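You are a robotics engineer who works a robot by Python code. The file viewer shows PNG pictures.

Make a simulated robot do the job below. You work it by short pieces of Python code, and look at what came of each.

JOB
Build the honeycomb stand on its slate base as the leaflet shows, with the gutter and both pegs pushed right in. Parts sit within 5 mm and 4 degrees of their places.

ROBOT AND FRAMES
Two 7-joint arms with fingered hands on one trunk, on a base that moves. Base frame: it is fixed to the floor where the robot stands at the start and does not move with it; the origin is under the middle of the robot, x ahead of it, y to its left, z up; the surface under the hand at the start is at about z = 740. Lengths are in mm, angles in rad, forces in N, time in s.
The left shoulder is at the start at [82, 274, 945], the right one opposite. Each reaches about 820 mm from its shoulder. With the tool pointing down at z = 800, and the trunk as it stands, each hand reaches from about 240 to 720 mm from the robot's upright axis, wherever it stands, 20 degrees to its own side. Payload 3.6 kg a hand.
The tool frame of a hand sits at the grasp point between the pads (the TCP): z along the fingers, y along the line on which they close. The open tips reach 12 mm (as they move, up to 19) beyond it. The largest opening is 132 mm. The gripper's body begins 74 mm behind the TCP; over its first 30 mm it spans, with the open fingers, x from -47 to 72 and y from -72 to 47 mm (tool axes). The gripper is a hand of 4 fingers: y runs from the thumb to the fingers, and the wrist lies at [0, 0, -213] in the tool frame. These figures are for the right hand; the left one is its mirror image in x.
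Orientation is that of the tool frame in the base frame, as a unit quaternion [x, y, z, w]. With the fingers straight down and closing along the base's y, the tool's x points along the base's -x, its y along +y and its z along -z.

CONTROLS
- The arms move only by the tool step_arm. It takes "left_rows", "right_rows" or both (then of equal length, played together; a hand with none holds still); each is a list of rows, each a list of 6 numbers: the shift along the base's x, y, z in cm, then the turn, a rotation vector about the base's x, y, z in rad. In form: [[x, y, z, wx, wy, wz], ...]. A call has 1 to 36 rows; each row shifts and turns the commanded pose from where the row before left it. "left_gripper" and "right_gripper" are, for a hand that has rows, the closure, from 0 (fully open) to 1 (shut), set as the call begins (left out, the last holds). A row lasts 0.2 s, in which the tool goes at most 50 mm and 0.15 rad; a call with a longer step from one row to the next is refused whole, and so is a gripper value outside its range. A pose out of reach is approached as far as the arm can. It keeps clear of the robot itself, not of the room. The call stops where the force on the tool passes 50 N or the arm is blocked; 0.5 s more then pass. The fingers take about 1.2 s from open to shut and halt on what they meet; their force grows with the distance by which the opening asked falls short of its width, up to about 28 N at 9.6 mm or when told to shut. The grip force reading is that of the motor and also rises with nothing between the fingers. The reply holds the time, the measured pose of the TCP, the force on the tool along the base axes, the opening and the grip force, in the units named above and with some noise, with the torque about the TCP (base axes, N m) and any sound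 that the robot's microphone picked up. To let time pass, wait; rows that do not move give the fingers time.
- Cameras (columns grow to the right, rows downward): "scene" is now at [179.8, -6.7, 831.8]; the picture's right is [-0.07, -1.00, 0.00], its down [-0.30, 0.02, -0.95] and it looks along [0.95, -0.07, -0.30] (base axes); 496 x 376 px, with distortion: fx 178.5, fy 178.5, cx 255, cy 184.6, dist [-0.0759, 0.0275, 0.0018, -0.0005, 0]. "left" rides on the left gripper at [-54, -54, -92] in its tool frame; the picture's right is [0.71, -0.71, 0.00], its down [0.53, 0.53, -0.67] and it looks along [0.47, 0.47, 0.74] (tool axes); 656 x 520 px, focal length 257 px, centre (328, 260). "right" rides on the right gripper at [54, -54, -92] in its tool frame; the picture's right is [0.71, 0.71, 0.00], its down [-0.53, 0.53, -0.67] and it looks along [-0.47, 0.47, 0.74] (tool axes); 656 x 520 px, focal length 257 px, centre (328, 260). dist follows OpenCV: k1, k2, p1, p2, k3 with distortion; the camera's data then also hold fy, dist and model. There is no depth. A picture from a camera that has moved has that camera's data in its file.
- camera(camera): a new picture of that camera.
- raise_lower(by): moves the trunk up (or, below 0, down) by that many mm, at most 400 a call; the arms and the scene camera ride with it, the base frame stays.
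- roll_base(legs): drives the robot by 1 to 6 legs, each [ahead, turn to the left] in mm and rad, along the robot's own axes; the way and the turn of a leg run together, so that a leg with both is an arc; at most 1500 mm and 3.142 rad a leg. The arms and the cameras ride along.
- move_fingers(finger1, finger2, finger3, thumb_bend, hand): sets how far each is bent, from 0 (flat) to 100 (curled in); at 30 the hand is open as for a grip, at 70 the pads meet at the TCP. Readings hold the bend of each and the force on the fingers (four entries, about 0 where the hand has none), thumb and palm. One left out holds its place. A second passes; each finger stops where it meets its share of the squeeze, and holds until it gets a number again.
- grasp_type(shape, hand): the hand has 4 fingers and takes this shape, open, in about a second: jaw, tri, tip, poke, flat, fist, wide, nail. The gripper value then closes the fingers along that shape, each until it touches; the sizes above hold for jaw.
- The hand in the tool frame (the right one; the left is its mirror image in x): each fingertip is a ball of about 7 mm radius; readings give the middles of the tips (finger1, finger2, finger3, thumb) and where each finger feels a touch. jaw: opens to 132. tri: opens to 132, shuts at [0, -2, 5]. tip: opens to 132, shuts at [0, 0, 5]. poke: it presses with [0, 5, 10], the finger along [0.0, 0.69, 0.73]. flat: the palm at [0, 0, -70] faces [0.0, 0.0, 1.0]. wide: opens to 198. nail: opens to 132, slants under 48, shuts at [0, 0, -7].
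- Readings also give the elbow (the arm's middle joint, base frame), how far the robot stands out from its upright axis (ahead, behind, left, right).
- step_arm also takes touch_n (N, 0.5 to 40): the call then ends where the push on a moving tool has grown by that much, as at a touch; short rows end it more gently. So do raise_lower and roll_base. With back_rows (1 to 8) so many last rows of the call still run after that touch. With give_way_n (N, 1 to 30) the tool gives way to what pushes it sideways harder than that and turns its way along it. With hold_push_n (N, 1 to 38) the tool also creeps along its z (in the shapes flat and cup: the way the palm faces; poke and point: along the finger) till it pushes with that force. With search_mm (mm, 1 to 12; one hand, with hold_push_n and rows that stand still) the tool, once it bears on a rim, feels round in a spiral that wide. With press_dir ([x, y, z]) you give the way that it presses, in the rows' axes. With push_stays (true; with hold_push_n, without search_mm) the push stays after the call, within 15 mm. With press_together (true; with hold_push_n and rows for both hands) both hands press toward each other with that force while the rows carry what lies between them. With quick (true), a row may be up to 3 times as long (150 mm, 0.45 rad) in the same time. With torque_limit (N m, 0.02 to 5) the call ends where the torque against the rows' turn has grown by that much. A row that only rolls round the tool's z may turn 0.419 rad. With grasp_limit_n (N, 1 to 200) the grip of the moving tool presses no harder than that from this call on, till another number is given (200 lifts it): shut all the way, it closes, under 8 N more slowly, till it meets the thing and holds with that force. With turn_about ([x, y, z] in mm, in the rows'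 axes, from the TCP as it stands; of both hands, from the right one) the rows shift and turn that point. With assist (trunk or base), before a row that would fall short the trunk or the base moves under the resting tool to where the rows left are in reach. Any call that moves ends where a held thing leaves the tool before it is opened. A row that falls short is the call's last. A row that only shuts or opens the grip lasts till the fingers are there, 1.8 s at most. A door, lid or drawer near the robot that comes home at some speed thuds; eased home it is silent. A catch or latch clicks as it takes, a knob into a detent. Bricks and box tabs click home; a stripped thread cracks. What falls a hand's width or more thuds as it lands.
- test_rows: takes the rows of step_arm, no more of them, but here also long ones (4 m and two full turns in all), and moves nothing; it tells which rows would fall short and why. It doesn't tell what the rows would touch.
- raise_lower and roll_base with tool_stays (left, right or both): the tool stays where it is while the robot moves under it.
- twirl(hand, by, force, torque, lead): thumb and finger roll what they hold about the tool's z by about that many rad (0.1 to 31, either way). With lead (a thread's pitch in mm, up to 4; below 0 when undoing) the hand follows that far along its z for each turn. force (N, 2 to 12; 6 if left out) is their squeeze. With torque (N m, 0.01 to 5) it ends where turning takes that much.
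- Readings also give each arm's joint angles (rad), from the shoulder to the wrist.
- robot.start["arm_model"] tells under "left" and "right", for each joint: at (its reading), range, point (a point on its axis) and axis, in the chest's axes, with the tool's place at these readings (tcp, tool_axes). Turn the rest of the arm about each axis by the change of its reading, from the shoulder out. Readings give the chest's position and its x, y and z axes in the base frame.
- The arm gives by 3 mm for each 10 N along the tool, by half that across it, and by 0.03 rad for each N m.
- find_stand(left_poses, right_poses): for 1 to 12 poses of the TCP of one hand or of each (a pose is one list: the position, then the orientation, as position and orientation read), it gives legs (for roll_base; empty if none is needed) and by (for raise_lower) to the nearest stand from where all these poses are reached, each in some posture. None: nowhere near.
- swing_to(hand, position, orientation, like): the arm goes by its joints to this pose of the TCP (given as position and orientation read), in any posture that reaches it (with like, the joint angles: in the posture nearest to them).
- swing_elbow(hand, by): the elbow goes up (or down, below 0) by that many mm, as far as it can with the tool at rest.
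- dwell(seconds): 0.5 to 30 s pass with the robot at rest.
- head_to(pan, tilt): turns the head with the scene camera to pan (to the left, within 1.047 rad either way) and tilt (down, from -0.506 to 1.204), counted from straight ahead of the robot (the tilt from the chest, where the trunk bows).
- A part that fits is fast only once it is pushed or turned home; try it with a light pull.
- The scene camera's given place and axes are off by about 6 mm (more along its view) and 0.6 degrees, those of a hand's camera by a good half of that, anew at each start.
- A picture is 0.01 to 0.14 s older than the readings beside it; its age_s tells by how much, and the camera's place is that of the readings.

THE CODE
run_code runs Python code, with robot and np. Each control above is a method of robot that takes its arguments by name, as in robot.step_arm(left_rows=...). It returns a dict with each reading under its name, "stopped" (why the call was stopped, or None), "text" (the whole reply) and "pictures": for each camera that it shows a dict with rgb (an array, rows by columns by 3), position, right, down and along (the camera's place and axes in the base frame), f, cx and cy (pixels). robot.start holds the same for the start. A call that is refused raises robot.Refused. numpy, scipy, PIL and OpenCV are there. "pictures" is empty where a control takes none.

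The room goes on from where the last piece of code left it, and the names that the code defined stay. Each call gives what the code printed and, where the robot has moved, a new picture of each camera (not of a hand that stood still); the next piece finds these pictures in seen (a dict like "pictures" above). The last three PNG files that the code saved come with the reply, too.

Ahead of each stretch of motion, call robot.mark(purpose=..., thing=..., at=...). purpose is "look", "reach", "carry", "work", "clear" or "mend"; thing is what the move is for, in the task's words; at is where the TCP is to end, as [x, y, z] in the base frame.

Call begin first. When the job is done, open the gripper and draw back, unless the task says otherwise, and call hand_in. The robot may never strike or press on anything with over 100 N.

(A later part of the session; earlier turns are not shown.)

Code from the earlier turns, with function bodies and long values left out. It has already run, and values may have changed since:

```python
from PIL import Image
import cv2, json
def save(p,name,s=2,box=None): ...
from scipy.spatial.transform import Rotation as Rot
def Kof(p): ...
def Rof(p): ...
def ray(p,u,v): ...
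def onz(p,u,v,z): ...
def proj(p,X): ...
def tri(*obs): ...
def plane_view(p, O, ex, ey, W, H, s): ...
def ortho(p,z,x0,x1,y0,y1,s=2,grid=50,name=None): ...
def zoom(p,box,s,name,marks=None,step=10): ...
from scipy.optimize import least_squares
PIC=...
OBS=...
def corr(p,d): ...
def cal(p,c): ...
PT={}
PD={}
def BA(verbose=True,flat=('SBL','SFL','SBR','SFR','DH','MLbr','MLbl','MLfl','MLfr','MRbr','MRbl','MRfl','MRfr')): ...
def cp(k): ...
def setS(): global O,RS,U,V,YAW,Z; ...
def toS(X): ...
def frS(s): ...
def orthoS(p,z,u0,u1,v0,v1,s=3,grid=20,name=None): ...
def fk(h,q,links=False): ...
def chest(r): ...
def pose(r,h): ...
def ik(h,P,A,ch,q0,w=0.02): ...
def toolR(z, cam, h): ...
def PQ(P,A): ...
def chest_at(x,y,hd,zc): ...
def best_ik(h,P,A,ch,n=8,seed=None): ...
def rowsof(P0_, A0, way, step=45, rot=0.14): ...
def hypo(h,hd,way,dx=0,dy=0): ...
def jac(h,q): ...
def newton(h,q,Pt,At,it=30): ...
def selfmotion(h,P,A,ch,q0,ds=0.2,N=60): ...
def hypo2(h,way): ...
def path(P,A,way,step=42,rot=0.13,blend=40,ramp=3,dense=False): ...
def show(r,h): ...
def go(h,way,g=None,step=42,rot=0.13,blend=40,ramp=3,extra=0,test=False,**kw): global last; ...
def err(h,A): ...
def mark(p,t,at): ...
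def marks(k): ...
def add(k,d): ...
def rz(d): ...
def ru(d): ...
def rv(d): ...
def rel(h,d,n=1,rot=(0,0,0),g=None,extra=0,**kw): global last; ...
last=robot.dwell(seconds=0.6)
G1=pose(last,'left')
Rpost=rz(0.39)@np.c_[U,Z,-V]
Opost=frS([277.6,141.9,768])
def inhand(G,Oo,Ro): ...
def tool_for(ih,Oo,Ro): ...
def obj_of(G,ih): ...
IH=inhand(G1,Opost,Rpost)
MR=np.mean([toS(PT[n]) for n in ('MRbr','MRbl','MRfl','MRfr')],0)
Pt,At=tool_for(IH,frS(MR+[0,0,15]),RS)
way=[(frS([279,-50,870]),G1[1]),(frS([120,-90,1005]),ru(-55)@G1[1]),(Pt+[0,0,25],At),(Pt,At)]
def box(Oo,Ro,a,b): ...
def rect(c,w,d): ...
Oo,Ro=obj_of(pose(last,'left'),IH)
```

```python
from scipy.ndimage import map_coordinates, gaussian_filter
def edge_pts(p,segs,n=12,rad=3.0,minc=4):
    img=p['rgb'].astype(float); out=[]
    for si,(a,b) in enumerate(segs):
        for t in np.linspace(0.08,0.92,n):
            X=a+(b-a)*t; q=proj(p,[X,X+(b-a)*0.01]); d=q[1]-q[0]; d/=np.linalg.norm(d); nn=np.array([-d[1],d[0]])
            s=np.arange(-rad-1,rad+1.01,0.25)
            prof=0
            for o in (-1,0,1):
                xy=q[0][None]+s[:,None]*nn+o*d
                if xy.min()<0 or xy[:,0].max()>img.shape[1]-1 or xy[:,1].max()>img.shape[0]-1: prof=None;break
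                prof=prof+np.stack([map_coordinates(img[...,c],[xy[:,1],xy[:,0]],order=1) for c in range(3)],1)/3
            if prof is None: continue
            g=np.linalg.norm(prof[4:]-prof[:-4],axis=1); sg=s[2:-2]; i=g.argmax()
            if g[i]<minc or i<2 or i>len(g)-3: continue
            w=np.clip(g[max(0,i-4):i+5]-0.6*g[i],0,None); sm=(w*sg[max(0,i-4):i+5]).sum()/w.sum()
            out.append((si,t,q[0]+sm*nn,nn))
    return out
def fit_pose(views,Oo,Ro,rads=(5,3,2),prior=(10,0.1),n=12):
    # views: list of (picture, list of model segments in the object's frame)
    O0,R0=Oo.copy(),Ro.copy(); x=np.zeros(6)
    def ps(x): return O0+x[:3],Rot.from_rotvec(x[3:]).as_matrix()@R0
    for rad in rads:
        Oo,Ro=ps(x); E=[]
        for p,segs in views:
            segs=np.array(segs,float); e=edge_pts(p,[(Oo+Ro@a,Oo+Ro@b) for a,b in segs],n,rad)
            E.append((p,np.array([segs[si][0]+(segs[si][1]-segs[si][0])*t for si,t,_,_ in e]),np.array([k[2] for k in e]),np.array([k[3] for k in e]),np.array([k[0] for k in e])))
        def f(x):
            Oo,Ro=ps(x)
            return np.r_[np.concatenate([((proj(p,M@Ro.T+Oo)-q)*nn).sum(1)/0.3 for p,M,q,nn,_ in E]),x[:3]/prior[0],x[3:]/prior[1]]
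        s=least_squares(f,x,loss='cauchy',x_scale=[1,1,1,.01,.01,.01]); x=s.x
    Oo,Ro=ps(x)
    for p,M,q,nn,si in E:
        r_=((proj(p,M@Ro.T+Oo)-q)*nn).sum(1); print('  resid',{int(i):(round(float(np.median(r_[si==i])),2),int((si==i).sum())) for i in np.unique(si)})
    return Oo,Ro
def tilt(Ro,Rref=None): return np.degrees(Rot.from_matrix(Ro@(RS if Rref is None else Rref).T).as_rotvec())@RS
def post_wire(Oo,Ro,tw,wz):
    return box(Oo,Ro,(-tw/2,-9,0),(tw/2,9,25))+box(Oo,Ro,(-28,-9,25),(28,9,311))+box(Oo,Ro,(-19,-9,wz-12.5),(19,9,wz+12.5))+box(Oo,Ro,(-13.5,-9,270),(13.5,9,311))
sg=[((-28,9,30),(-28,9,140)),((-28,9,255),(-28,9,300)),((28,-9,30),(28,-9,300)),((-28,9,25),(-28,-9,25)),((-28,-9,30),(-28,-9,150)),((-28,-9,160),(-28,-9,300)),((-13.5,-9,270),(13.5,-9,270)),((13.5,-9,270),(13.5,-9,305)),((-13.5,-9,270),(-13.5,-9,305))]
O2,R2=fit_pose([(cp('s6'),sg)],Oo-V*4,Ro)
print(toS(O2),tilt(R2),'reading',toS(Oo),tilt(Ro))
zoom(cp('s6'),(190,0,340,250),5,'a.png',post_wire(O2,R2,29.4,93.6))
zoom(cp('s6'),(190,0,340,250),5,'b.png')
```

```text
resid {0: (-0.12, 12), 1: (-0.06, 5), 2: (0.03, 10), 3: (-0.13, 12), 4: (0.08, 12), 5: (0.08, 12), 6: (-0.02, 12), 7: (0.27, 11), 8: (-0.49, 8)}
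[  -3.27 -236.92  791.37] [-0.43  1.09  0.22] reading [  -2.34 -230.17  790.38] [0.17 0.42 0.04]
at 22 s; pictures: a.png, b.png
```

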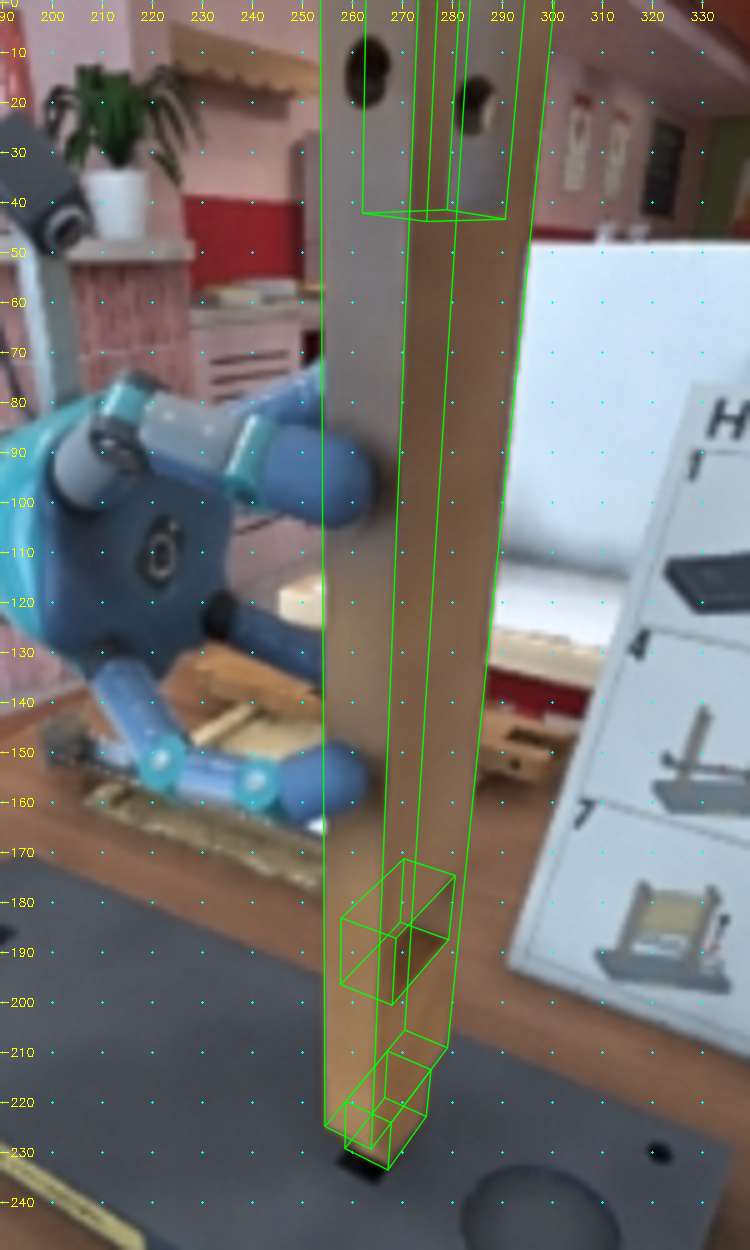

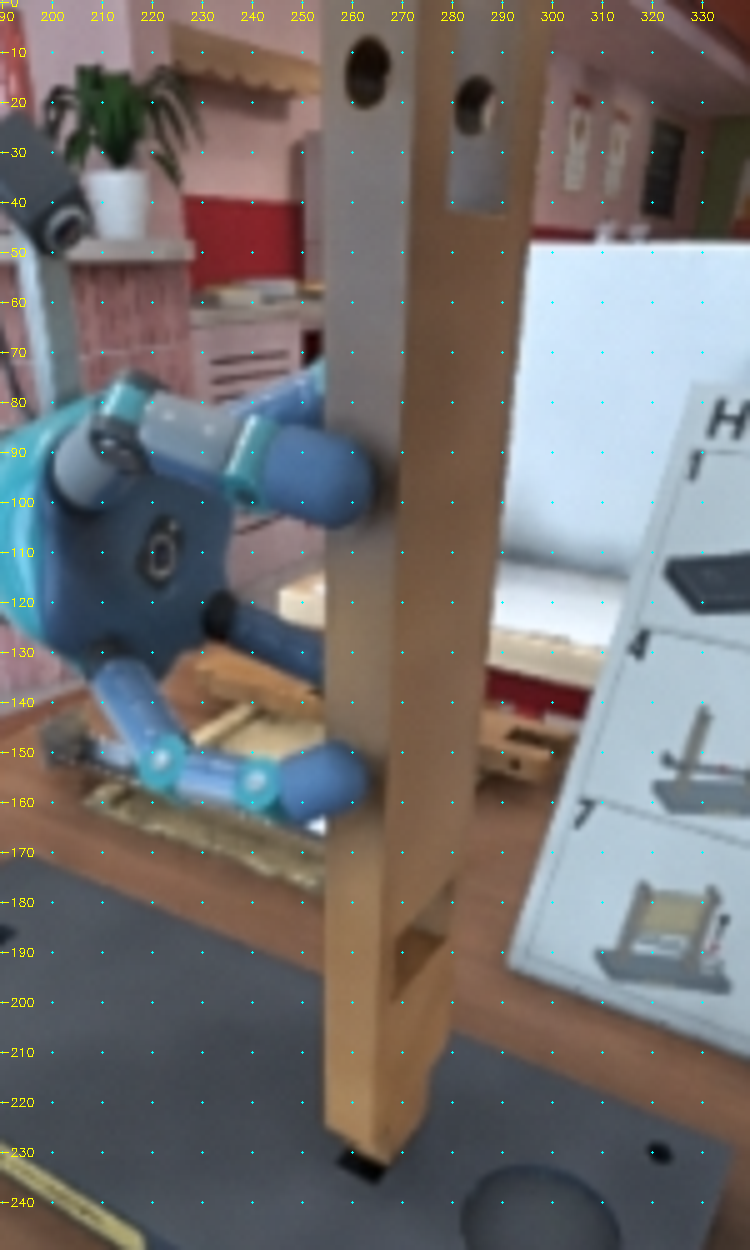

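```python
TLc=tri((cp('s1'),291.5,46.5),(cp('r1'),314,247),(cp('s0'),211,52),(cp('s2'),73,53))[0]
BRc=tri((cp('s0'),418,177),(cp('s2'),292,163),(cp('s1'),452,220))[0]
lex=BRc-PT['LBL'];lex[2]=0;lex/=np.linalg.norm(lex); ley=PT['LBL']-TLc; ley-=lex*(ley@lex); LH=np.linalg.norm(ley);ley/=LH; LO=PT['LBL']-ley*LH
print(LO,lex,ley,LH)
def leaf(k,s=2): return cv2.cvtColor(plane_view(cp(k),LO,lex,ley,420,300,s),cv2.COLOR_RGB2GRAY).astype(np.float32)
patches=[(40,18),(90,18),(200,18),(250,18),(45,85),(115,70),(195,85),(222,70),(340,70),(345,95),(62,170),(95,165),(195,165),(222,165),(325,165),(355,160),(60,255),(95,255),(188,250),(228,245),(300,215),(300,255),(395,240),(130,128),(265,128),(130,212),(20,130),(20,215)]
def match_leaf(k,ref='r3',half=18,rad=8,thr=0.88):
    s=2;A=gaussian_filter(leaf(ref),2.5);B=gaussian_filter(leaf(k),2.0);n=0
    for i,(x,y) in enumerate(patches):
        x0,y0=int(x*s),int(y*s);h=half*s;rr=rad*s
        if min(x0,y0)-h<0: continue
        T=A[y0-h:y0+h+1,x0-h:x0+h+1]
        Bp=cv2.copyMakeBorder(B,rr,rr,rr,rr,cv2.BORDER_REPLICATE)[y0-h:y0+h+1+2*rr,x0-h:x0+h+1+2*rr]
        if Bp.shape[0]<T.shape[0]+4 or Bp.shape[1]<T.shape[1]+4 or Bp.min()<1: continue
        m=cv2.matchTemplate(Bp,T,cv2.TM_CCOEFF_NORMED); j,l=np.unravel_index(m.argmax(),m.shape)
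        if m.max()<thr or j in(0,m.shape[0]-1) or l in (0,m.shape[1]-1): continue
        dy=j-rr+0.5*(m[j-1,l]-m[j+1,l])/(m[j-1,l]-2*m[j,l]+m[j+1,l]); dx=l-rr+0.5*(m[j,l-1]-m[j,l+1])/(m[j,l-1]-2*m[j,l]+m[j,l+1])
        X=LO+lex*(x+dx/s)+ley*(y+dy/s); OBS.setdefault('L%d'%i,{})[k]=tuple(proj(cp(k),X)[0]); n+=1
    return n
for k in ('r3','r0','r1','s0','s1','s2','s3','l6'): print(k,match_leaf(k))
Image.fromarray(np.hstack([plane_view(cp(k),LO,lex,ley,420,300,2) for k in ('r3','l6')])).save('a.png')
add('l6',{'MRbl':(313.8,418.6),'MRfl':(344.4,418.5)})
BA(False); setS(); print(np.degrees(YAW),O)
for n in PT:
    if n[0] in 'NMSD': print(n,toS(PT[n]),np.round(proj(cp('l6'),PT[n])[0]-OBS[n]['l6'],1) if 'l6' in OBS[n] else '')
print({n:np.round(proj(cp('l6'),PT[n])[0]-OBS[n]['l6'],1) for n in PT if 'l6' in OBS[n]})
print({k:np.round(np.r_[v[:3],np.degrees(v[3:])],2) for k,v in PD.items()})
```

```text
[ 676.79   66.56 1006.74] [-0.16 -0.99  0.  ] [-0.49  0.08 -0.87] 302.23932989441755
r3 28
r0 21
r1 27
s0 23
s1 27
s2 26
s3 22
l6 11
{'s': (array([0.1, 6.6, 2.5]), array([-0.21,  0.13,  0.26])), 'l': (array([-1.9, -4.7,  3.7]), array([-0.24, -0.01,  0.06])), 'r': (array([ 1.3, -2.1,  3.6]), array([-0.15,  0.04,  0.01]))} 91.86595951771216
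-8.603510176828024 [399.49 328.35   0.  ]
SBL [ 74.32  49.56 772.47] 
SFL [-74.42  48.52 772.45] 
SBR [  74.77 -350.18  772.45] 
SFR [ -74.87 -350.72  772.46] 
SFRb [ -74.58 -350.52  740.72] 
DH [  56.13 -325.21  772.48] 
MLbr [ 20.15  -8.72 772.45] 
MLbl [ 19.82   8.89 772.47] 
MLfl [-20.03   8.78 772.48] 
MLfr [-19.94  -8.94 772.47] 
MRbr [  15.62 -238.82  772.47] 
MRbl [  14.97 -220.83  772.49] [0.2 0.2]
MRfl [ -15.1  -221.35  772.46] [ 0.  -0.3]
MRfr [ -14.49 -239.88  772.46] 
Nw1 [296.72  35.91 774.14] 
Nw2 [258.82  35.78 774.39] 
Nw3 [258.74  60.65 774.62] 
Nw4 [296.74  60.96 774.28] 
Nsh1 [305.01 117.32 774.49] 
Nsh2 [249.7  116.65 774.93] 
Nt1 [291.94 142.56 774.34] 
Nt2 [262.47 141.61 774.79] 
Nf1 [ 292.1  -127.56  776.03] 
Nf2 [ 265.14 -127.66  775.6 ] 
{'MRbl': array([0.2, 0.2]), 'MRfl': array([ 0. , -0.3]), 'L3': array([-0.1, -0.2]), 'L6': array([ 0.1, -0. ]), 'L7': array([-0.1, -0.1]), 'L8': array([0.1, 0.2]), 'L9': array([0. , 0.2]), 'L10': array([-0. , -0.1]), 'L11': array([ 0. , -0.1]), 'L21': array([0. , 0.2]), 'L23': array([-0.1,  0. ]), 'L24': array([0.1, 0.2]), 'L27': array([-0.1, -0.1])}
{'l0': array([-0.03, -0.03,  0.42, -0.05,  0.03,  0.05]), 'l1': array([-0.11, -0.2 , -0.05,  0.07, -0.05, -0.01]), 'r0': array([-0.21, -0.39, -0.43,  0.1 ,  0.  ,  0.02]), 'r1': array([ 0.2 ,  0.37,  0.34, -0.07,  0.01, -0.04]), 's0': array([-0.14,  0.33,  0.14, -0.  ,  0.01,  0.01]), 's1': array([ 0.11, -0.11, -0.38, -0.03, -0.03,  0.02]), 's2': array([ 0.11, -0.15,  0.14,  0.03,  0.02, -0.06]), 'l3': array([-0.41,  0.22, -0.35, -0.02, -0.04, -0.  ]), 'r3': array([ 0.06, -0.07,  0.14, -0.03, -0.01,  0.02]), 's3': array([-0.08,  0.02,  0.09, -0.  ,  0.  ,  0.03]), 'l4': array([ 0.27,  0.1 ,  0.08, -0.01,  0.04, -0.02]), 'l6': array([ 0.19, -0.23, -0.02, -0.02,  0.01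, -0.01])}
at 22 s; pictures: a.png
```

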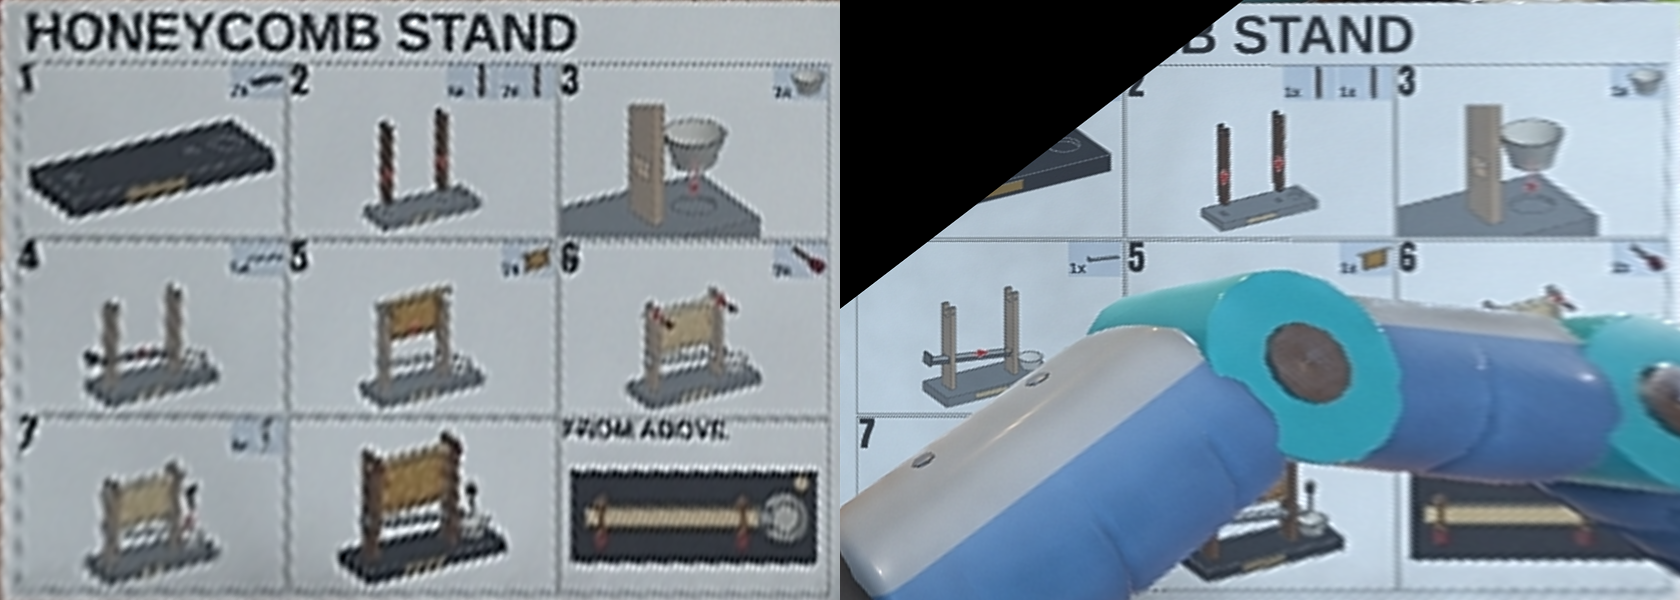

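```python
def hand_segs(tw,wz,w=27.7):
    return [((w,9,27),(w,9,140)),((-w,9,27),(-w,9,140)),((w,9,235),(w,9,272)),((-w,9,235),(-w,9,272)),((-tw/2,9,0),(tw/2,9,0)),((tw/2,9,0),(tw/2,9,25)),((-tw/2,9,0),(-tw/2,9,25)),
            ((tw/2,9,25),(w,9,25)),((-tw/2,9,25),(-w,9,25)),((-19,9,wz-12.5),(19,9,wz-12.5)),((-19,9,wz+12.5),(19,9,wz+12.5)),((-13.5,9,269.7),(13.5,9,269.7))]
MR=np.mean([toS(PT[n]) for n in ('MRbr','MRbl','MRfl','MRfr')],0); print('MR',MR)
Oi=frS([-0.5,-234.5,790]);
O2,R2=fit_pose([(cp('l6'),hand_segs(29.5,93.7))],Oi,Ro,rads=(6,3,2)); print(toS(O2),tilt(R2))
O3,R3=fit_pose([(cp('s6'),sg)],O2,R2,rads=(3,2)); print(toS(O3),tilt(R3))
O4,R4=fit_pose([(cp('l6'),hand_segs(29.5,93.7)),(cp('s6'),sg)],O2,R2,rads=(3,2)); print(toS(O4),tilt(R4))
print(inhand(pose(last,'left'),O4,R4)[0])
zoom(cp('l6'),(200,0,460,430),3,'a.png',post_wire(O4,R4,29.5,93.7)+[rect(MR,30,18)],step=20)
```

```text
MR [   0.25 -230.22  772.47]
  resid {0: (-0.03, 12), 1: (-0.03, 12), 2: (0.09, 12), 3: (-0.22, 11), 4: (-0.08, 12), 5: (-0.0, 12), 6: (0.09, 12), 7: (0.34, 12), 8: (-0.14, 12), 9: (-0.21, 12), 10: (-0.43, 12), 11: (0.04, 12)}
[  -0.92 -233.46  789.91] [0.01 0.1  0.22]
  resid {0: (-0.12, 12), 1: (-0.06, 5), 2: (0.04, 10), 3: (-0.13, 12), 4: (0.08, 12), 5: (0.07, 12), 6: (-0.01, 12), 7: (0.25, 11), 8: (-0.48, 8)}
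[  -3.06 -236.    789.52] [-0.48  1.    0.16]
  resid {0: (0.0, 12), 1: (-0.37, 12), 2: (0.13, 11), 3: (-1.64, 6), 4: (-0.17, 12), 5: (0.02, 12), 6: (0.06, 12), 7: (0.15, 12), 8: (-0.31, 12), 9: (-0.0, 12), 10: (-0.04, 12), 11: (0.02, 11)}
  resid {0: (-0.51, 12), 1: (-0.18, 5), 2: (-0.21, 11), 3: (-0.67, 8), 4: (-0.32, 12), 5: (0.01, 12), 6: (0.26, 12), 7: (0.26, 11), 8: (-0.06, 8)}
[  -0.9  -233.55  789.36] [0.21 0.16 0.58]
[135.35 136.55  10.23]
at 22 s; pictures: a.png
```

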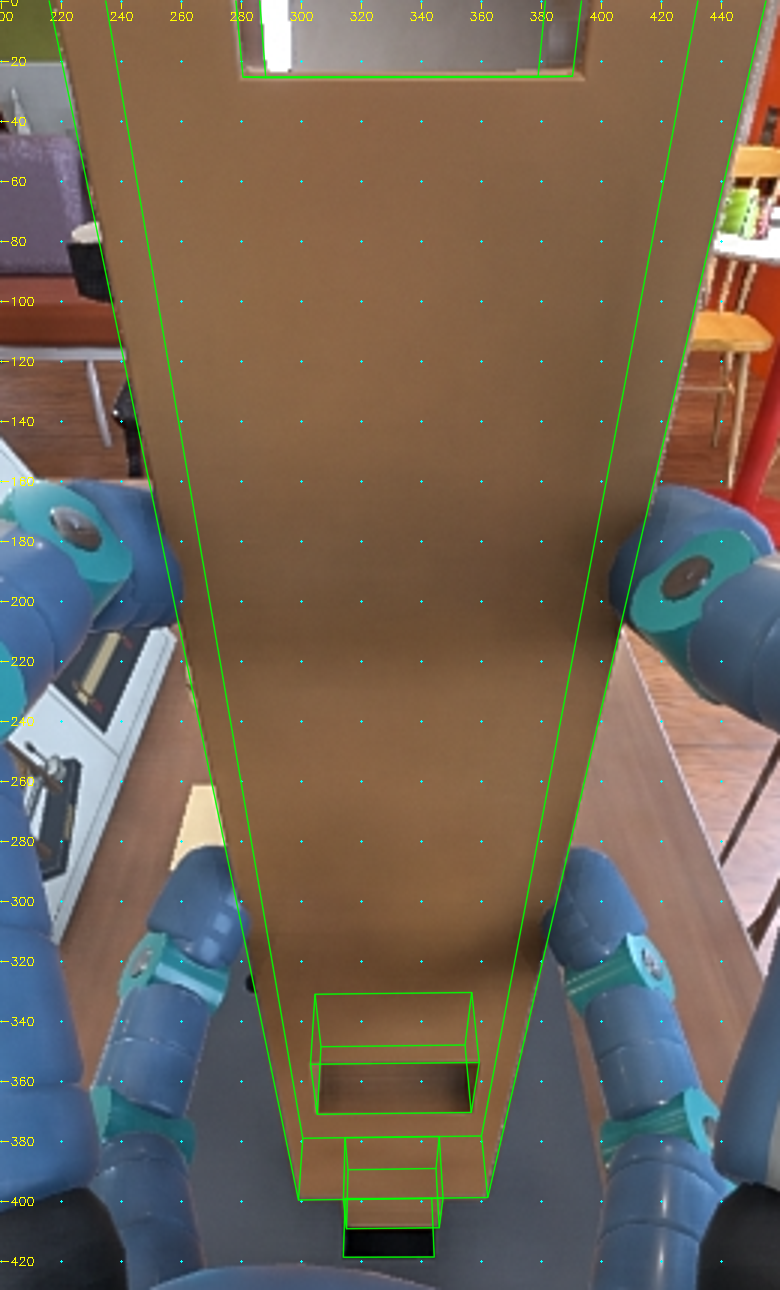

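```python
IH=inhand(pose(last,'left'),frS([-0.9,-233.5,789.6]),ru(0.1)@rv(0.13)@rz(0.3)@RS)
def rowsS(lst):
    rows=[]
    for it in lst:
        d,n=it[0],it[1]; rot=it[2] if len(it)>2 else (0,0,0)
        rows+=[[float(x) for x in np.r_[RS@np.array(d,float)/10/n,RS@np.radians(rot)/n]]]*n
    return rows
def do(h,lst,g=None,**kw):
    global last
    a={h+'_rows':rowsS(lst)}
    if g is not None: a[h+'_gripper']=g
    last=robot.step_arm(**a,**kw); show(last,h); return last
mark('carry','the post with the narrow tenon',pose(last,'left')[0]+[0,3,-42])
do('left',[([1.0,3.1,-10],2,(0,0,-0.2)),([0,0,-8],3),([0,0,-26],7)],touch_n=6)
print(toS(obj_of(pose(last,'left'),IH)[0]))
```

```text
t 24.9 stopped: stopped in row 11 (left hand): the force on the tool changed by as much as was asked; the commanded pose now lies on the row's line, as far along as the tool got | S [   0.02 -222.04  948.4 ] F [-0.83  0.79  2.  ] T [-0.   -0.04  0.02] w 74.0 gf 28.5
  q [-0.023, 1.155, -0.49, 2.049, -0.396, 0.777, -2.684] elbowS [-207.  176. 1032.] ff [34.0, 36.4, 36.3, 0.0, 34.6, 0.0]
  > left_touch: [[-40.4, -1.9, 4.9], [1.4, 41.1, 5.0], [41.7, 2.5, 4.5], [-2.3, -42.2, 5.5]]
[   0.97 -231.36  756.33]
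at 25 s; pictures: scene, left
```

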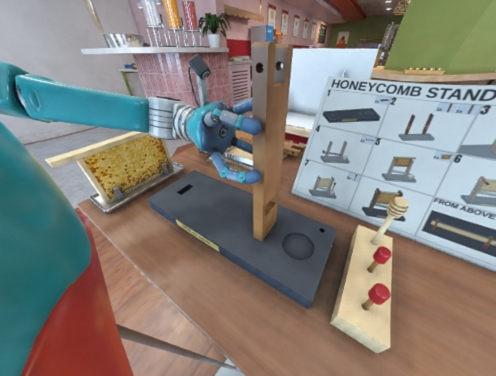

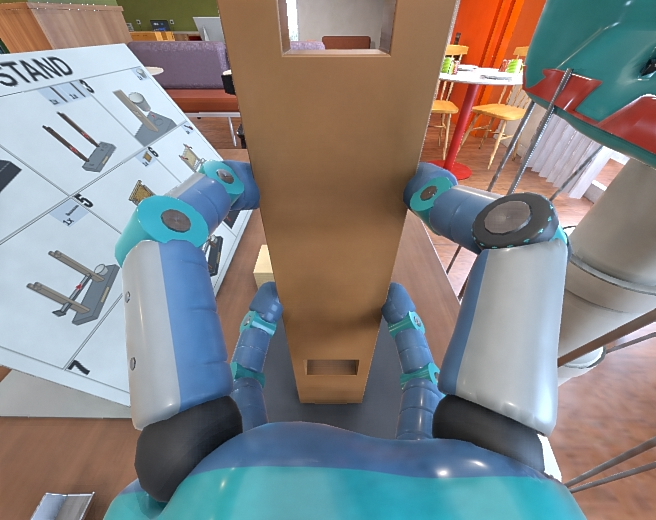

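```python
PIC['l7']=seen['left'];PIC['s7']=seen['scene']
print(last['text'][:1200])
hs=[s_ for i,s_ in enumerate(hand_segs(29.5,93.7)) if i not in (4,5,6)]
O2,R2=fit_pose([(cp('l7'),hs)],frS([0.25,-230.2,747.5]),RS,rads=(6,3,2)); print(toS(O2),tilt(R2))
sg2=[((-28,9,30),(-28,9,130)),((-28,9,255),(-28,9,300)),((28,-9,30),(28,-9,300)),((-28,9,25),(-28,-9,25)),((-28,-9,25),(28,-9,25)),((-28,-9,30),(-28,-9,150)),((-13.5,-9,270),(13.5,-9,270))]
O3,R3=fit_pose([(cp('l7'),hs),(cp('s7'),sg2)],O2,R2,rads=(3,2)); print(toS(O3),tilt(R3))
zoom(cp('s7'),(200,10,340,260),5,'a.png',post_wire(frS([0.25,-230.2,747.5]),RS,29.5,93.7))
zoom(cp('s7'),(200,10,340,260),5,'b.png')
```

```text
time: 24.9
left_position: [366.3, 108.8, 948.4]
left_orientation: [-0.32, -0.632, 0.67, -0.22]
left_wrist_force: [-0.7, 0.9, 2.0]
left_wrist_torque: [-0.01, -0.04, 0.02]
left_gripper_width: 74.0
left_finger_force: 28.5
left_shape: jaw
left_bend: [48.0, 48.0, 47.0, 47.0]
left_finger forces: [34.0, 36.4, 36.3, 0.0, 34.6, 0.0]
left_fingertips: [[-42.7, -0.7, 4.4], [0.4, 43.9, 5.3], [44.1, 0.2, 5.3], [0.2, -43.6, 4.6]]
left_touch: [[-40.4, -1.9, 4.9], [1.4, 41.1, 5.0], [41.7, 2.5, 4.5], [-2.3, -42.2, 5.5]]
left_joint angles: [-0.023, 1.155, -0.49, 2.049, -0.396, 0.777, -2.684]
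left_elbow: [221.0, 533.8, 1031.9]
right_position: [418.9, -228.9, 1324.5]
right_orientation: [0.164, 0.986, 0.001, -0.002]
right_wrist_force: [-0.3, 0.6, 0.0]
right_wrist_torque: [-0.01, -0.01, 0.02]
right_gripper_width: 132.0
right_finger_force: 0.2
right_shape: jaw
right_bend: [30.0, 30.0, 30.0, 30.0]
right_finger forces: [0.1, 0.1, 0.0, 0.0, 0.0, 0.0]
right_fingertips: [[71.9, -0.2, 5.1], [-0.1, 72.4, 5.1], [-72.6, 0.8, 4.7], [0.3, -74.1, 5.5]]
right_joint angles: [2.241, 0.571, -1.414, 0.813, 2.119, -2.014, -0.737]
right_elbow: [184.3, -331.2, 1399.1]
left joints allow a turn about the tool's z of: [0.873, -
  resid {0: (-0.07, 12), 1: (0.07, 12), 2: (0.12, 11), 3: (-0.2, 11), 4: (0.1, 12), 5: (-0.08, 12), 6: (-0.77, 12), 7: (-0.1, 12), 8: (-0.0, 12)}
[  -0.79 -229.31  751.54] [-0.09  0.07 -0.28]
  resid {0: (-0.02, 12), 1: (-0.03, 12), 2: (0.13, 11), 3: (-0.88, 12), 4: (0.01, 12), 5: (-0.11, 12), 6: (-0.66, 12), 7: (0.14, 12), 8: (-0.02, 8)}
  resid {0: (-0.91, 12), 1: (-0.27, 12), 2: (-0.96, 10), 3: (-0.2, 12), 4: (-1.16, 12), 5: (-1.06, 12), 6: (0.72, 10)}
[  -0.88 -229.25  751.46] [ 0.05  0.13 -0.17]
at 25 s; pictures: a.png, b.png
```

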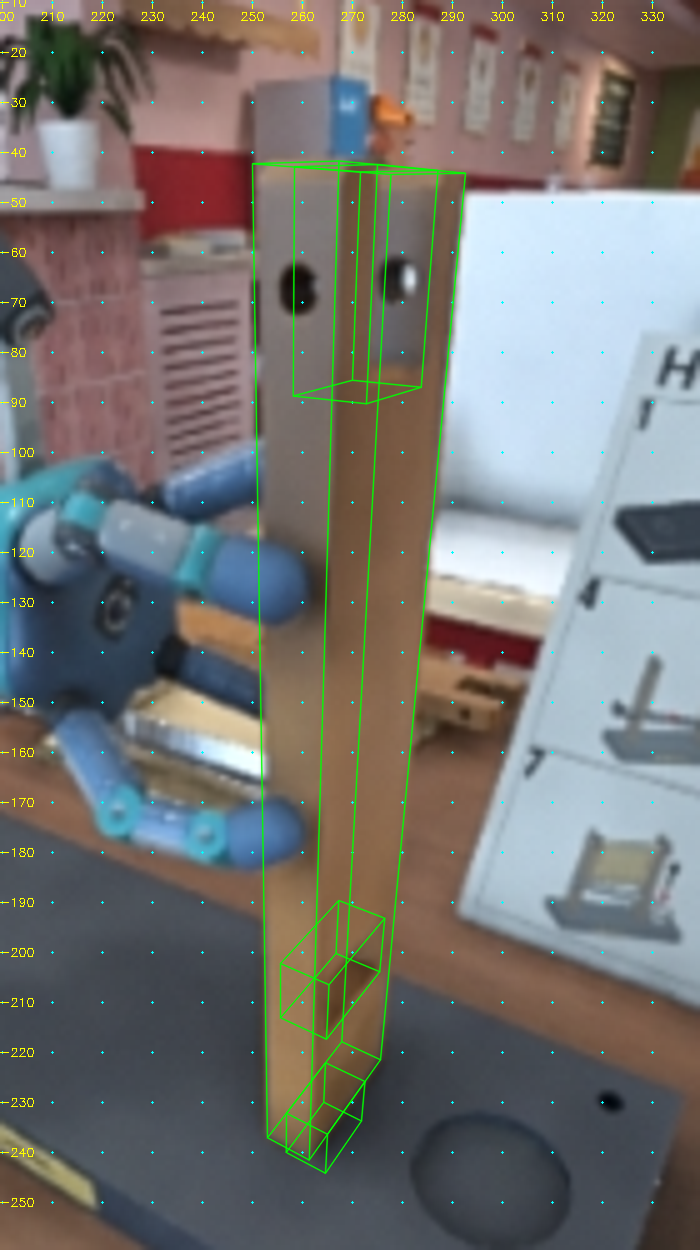

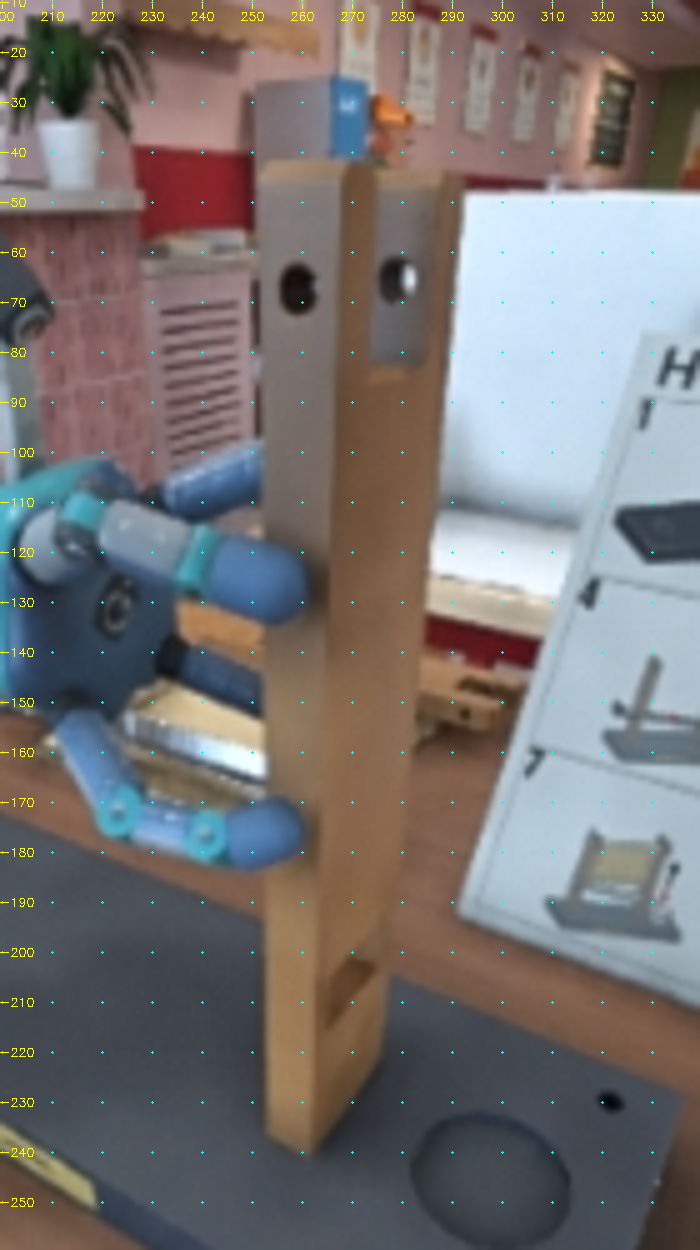

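```python
mark('work','the post with the narrow tenon',pose(last,'left')[0]+[0,0,-5])
do('left',[([0,0,-9],6)],touch_n=20)
PIC['l8']=robot.camera(camera='left')['pictures']['left'];PIC['s8']=robot.camera(camera='scene')['pictures']['scene']
O2,R2=fit_pose([(cp('l8'),hs)],frS([0.25,-230.2,747.5]),RS,rads=(8,3,2)); print(toS(O2),tilt(R2),inhand(pose(last,'left'),O2,R2)[0])
zoom(cp('s8'),(200,10,340,260),5,'a.png',post_wire(frS([0.25,-230.2,747.5]),RS,29.5,93.7))
```

```text
t 26.9 stopped: stopped in row 6 (left hand): the force on the tool changed by as much as was asked; the commanded pose now lies on the row's line, as far along as the tool got | S [  -0.17 -222.07  948.2 ] F [-0.79  1.2   4.1 ] T [ 0.1   0.03 -0.05] w 73.9 gf 27.9
  q [-0.024, 1.147, -0.487, 2.046, -0.398, 0.785, -2.684] elbowS [-205.  181. 1031.] ff [34.1, 37.4, 37.8, 0.1, 33.6, 0.1]
  > left_touch: [[-40.6, -2.4, 4.7], [1.8, 40.8, 4.6], [41.9, 2.2, 4.8], [-1.4, -41.9, 5.9]]
  resid {0: (-0.15, 12), 1: (0.1, 12), 2: (0.07, 11), 3: (-0.13, 11), 4: (0.08, 12), 5: (-0.06, 12), 6: (-0.23, 12), 7: (0.01, 12), 8: (0.03, 11)}
[  -0.62 -228.79  753.23] [ 0.1   0.02 -0.47] [138.05 137.69   6.71]
at 27 s; pictures: scene, a.png
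```

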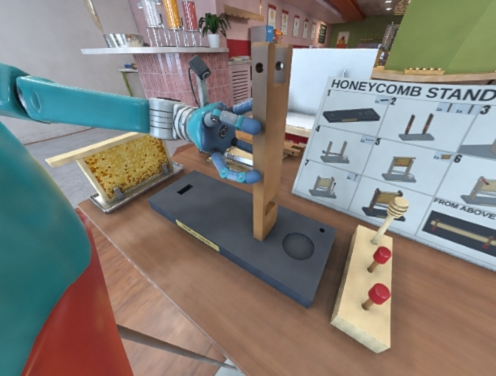

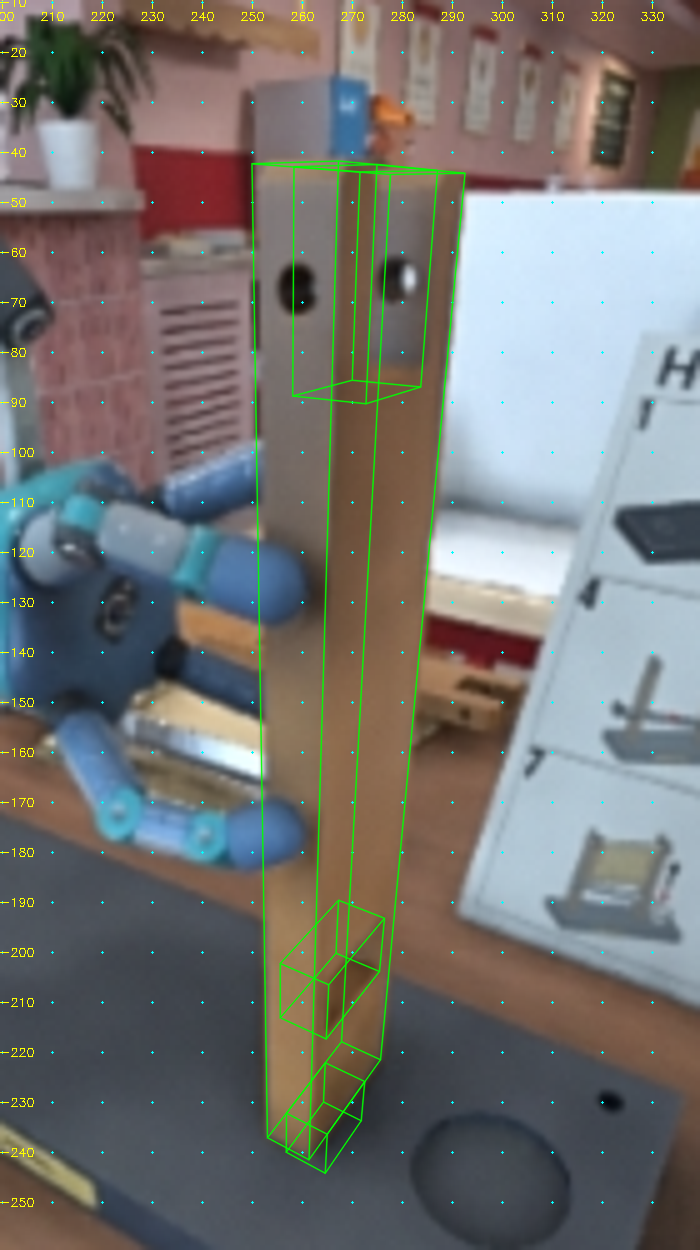

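```python
zoom(cp('l8'),(285,345,380,425),12,'a.png')
zoom(cp('l8'),(285,345,380,425),12,'b.png',post_wire(frS([0.25,-230.2,747.5]),RS,29.5,93.7))
zoom(cp('s8'),(240,195,290,250),16,'c.png',[rect(MR,56,18)])
```

```text
at 27 s; pictures: a.png, b.png, c.png
```

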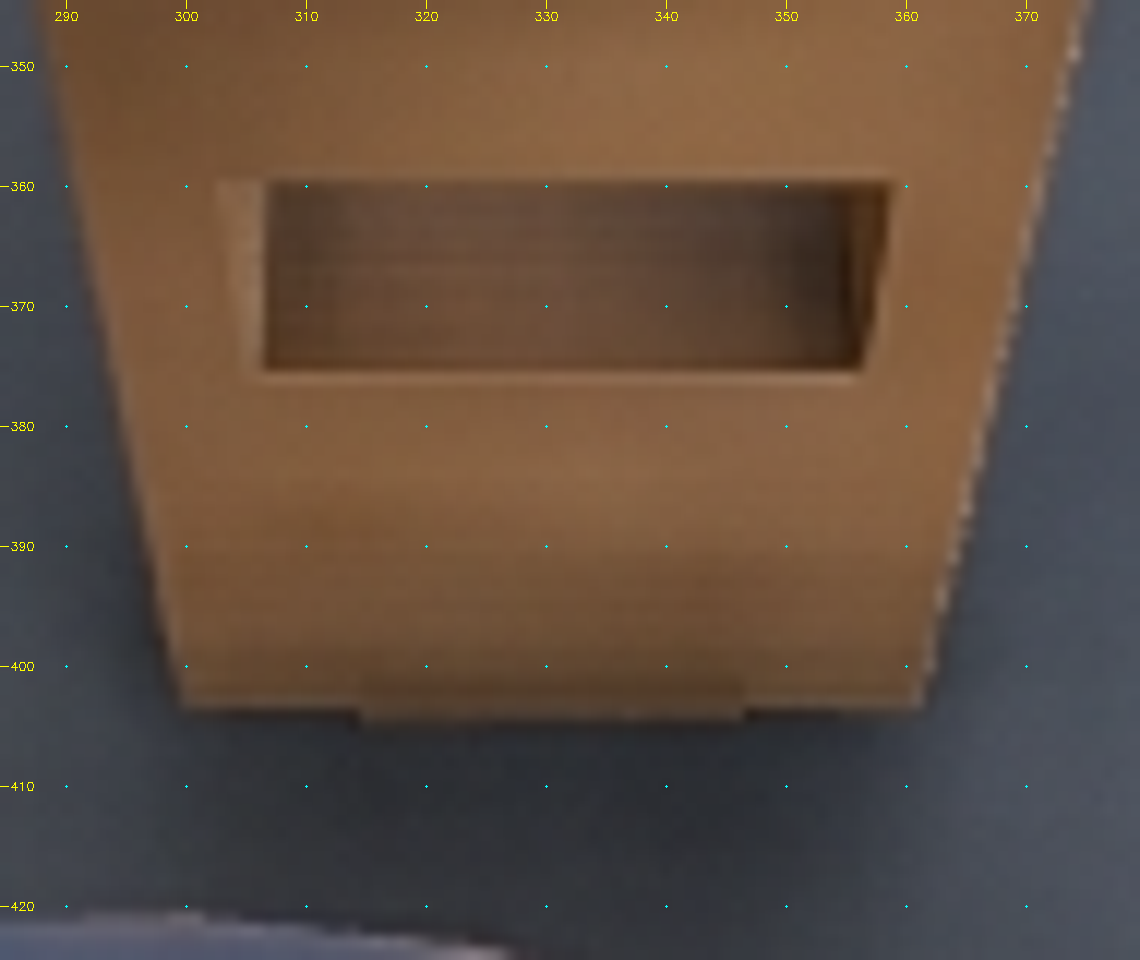

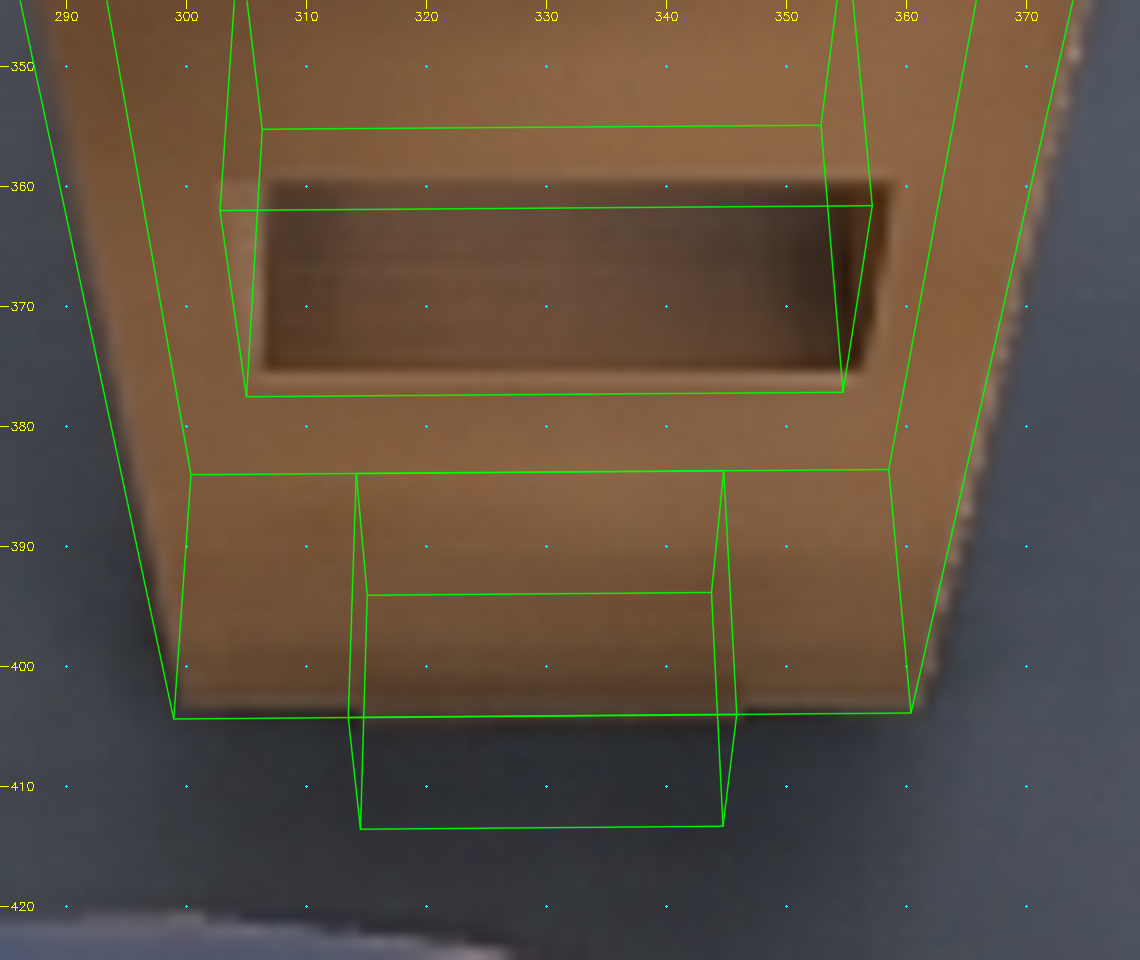

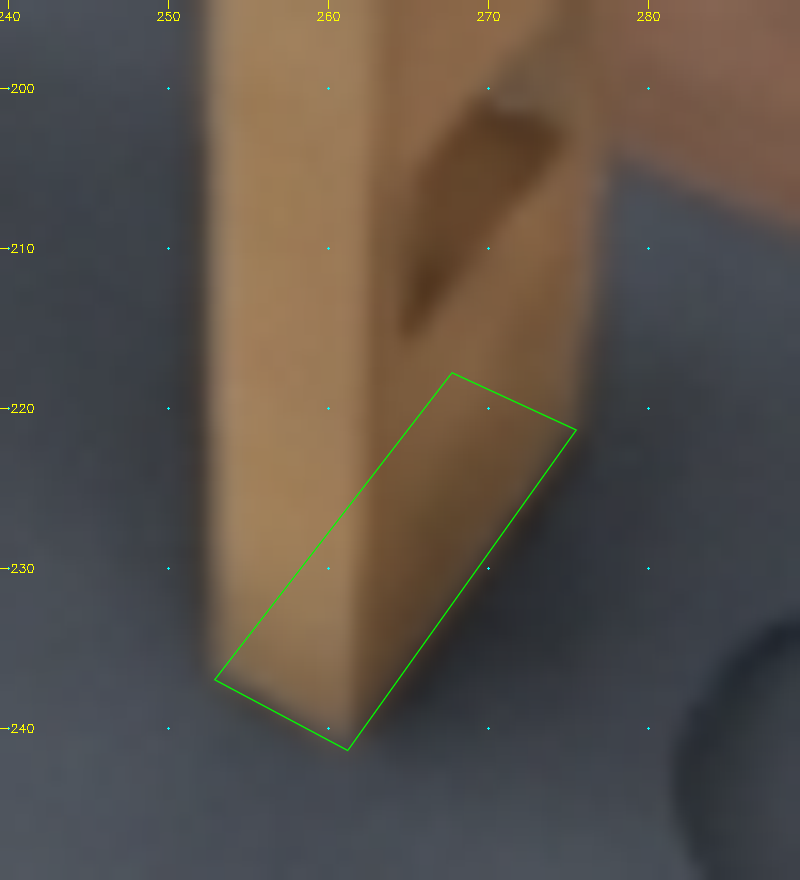

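```python
def colprof(k,u0,u1,v0,v1):
    a=PIC[k]['rgb'][v0:v1,u0:u1].astype(float).mean(1); g=np.linalg.norm(np.diff(a,axis=0),axis=1); i=g.argmax(); w=g[max(0,i-1):i+2]
    return round(v0+0.5+(w*np.arange(max(0,i-1),i+2)[:len(w)]).sum()/w.sum(),2)
def foot(k): return 'win',colprof(k,315,345,350,366),'shoulder',colprof(k,302,312,396,412),colprof(k,348,358,396,412),'tenon',colprof(k,318,342,400,414)
for k in ('l6','l7','l8'): print(k,foot(k))
do('left',[([0,0,0],6)],hold_push_n=30,press_dir=[0,0,-1])
PIC['l9']=robot.camera(camera='left')['pictures']['left'];PIC['s9']=robot.camera(camera='scene')['pictures']['scene']
print(foot('l9')); print([l for l in last['text'].split('\n') if not l.startswith(('right','left_','chest','head'))], last.get('left_mean force'))
zoom(cp('l9'),(285,345,380,425),12,'a.png')
zoom(cp('s9'),(200,10,340,260),5,'b.png',post_wire(frS([0.25,-230.2,747.5]),RS,29.5,93.7))
```

```text
l6 ('win', np.float64(353.6), 'shoulder', np.float64(399.32), np.float64(398.79), 'tenon', np.float64(408.61))
l7 ('win', np.float64(359.3), 'shoulder', np.float64(402.5), np.float64(402.51), 'tenon', np.float64(403.48))
l8 ('win', np.float64(359.56), 'shoulder', np.float64(403.5), np.float64(403.47), 'tenon', np.float64(404.45))
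t 28.2 stopped: None | S [  -0.31 -222.5   947.5 ] F [ 1.48  3.56 29.9 ] T [0.27 0.19 0.08] w 74.0 gf 27.7
  q [-0.023, 1.134, -0.487, 2.032, -0.4, 0.799, -2.69] elbowS [-206.  175. 1030.] ff [31.0, 43.0, 44.1, 0.0, 28.4, 0.1]
  > left_touch: [[-41.6, -2.2, 4.8], [1.8, 41.2, 4.1], [42.2, 1.6, 5.6], [-1.8, -41.3, 5.4]]
('win', np.float64(360.46), 'shoulder', np.float64(405.49), np.float64(405.5), 'tenon', np.float64(406.47))
['time: 28.2', "left joints allow a turn about the tool's z of: [0.873, -6.283]", 'trunk travel left (down, up): [-449.0, 227.0]', 'robot x, y, heading: [-0.1, 14.1, -0.328]', 'stands out: [552.0, 250.0, 637.0, 348.0]'] [1.67, 2.46, 24.78]
at 28 s; pictures: scene, a.png, b.png
```

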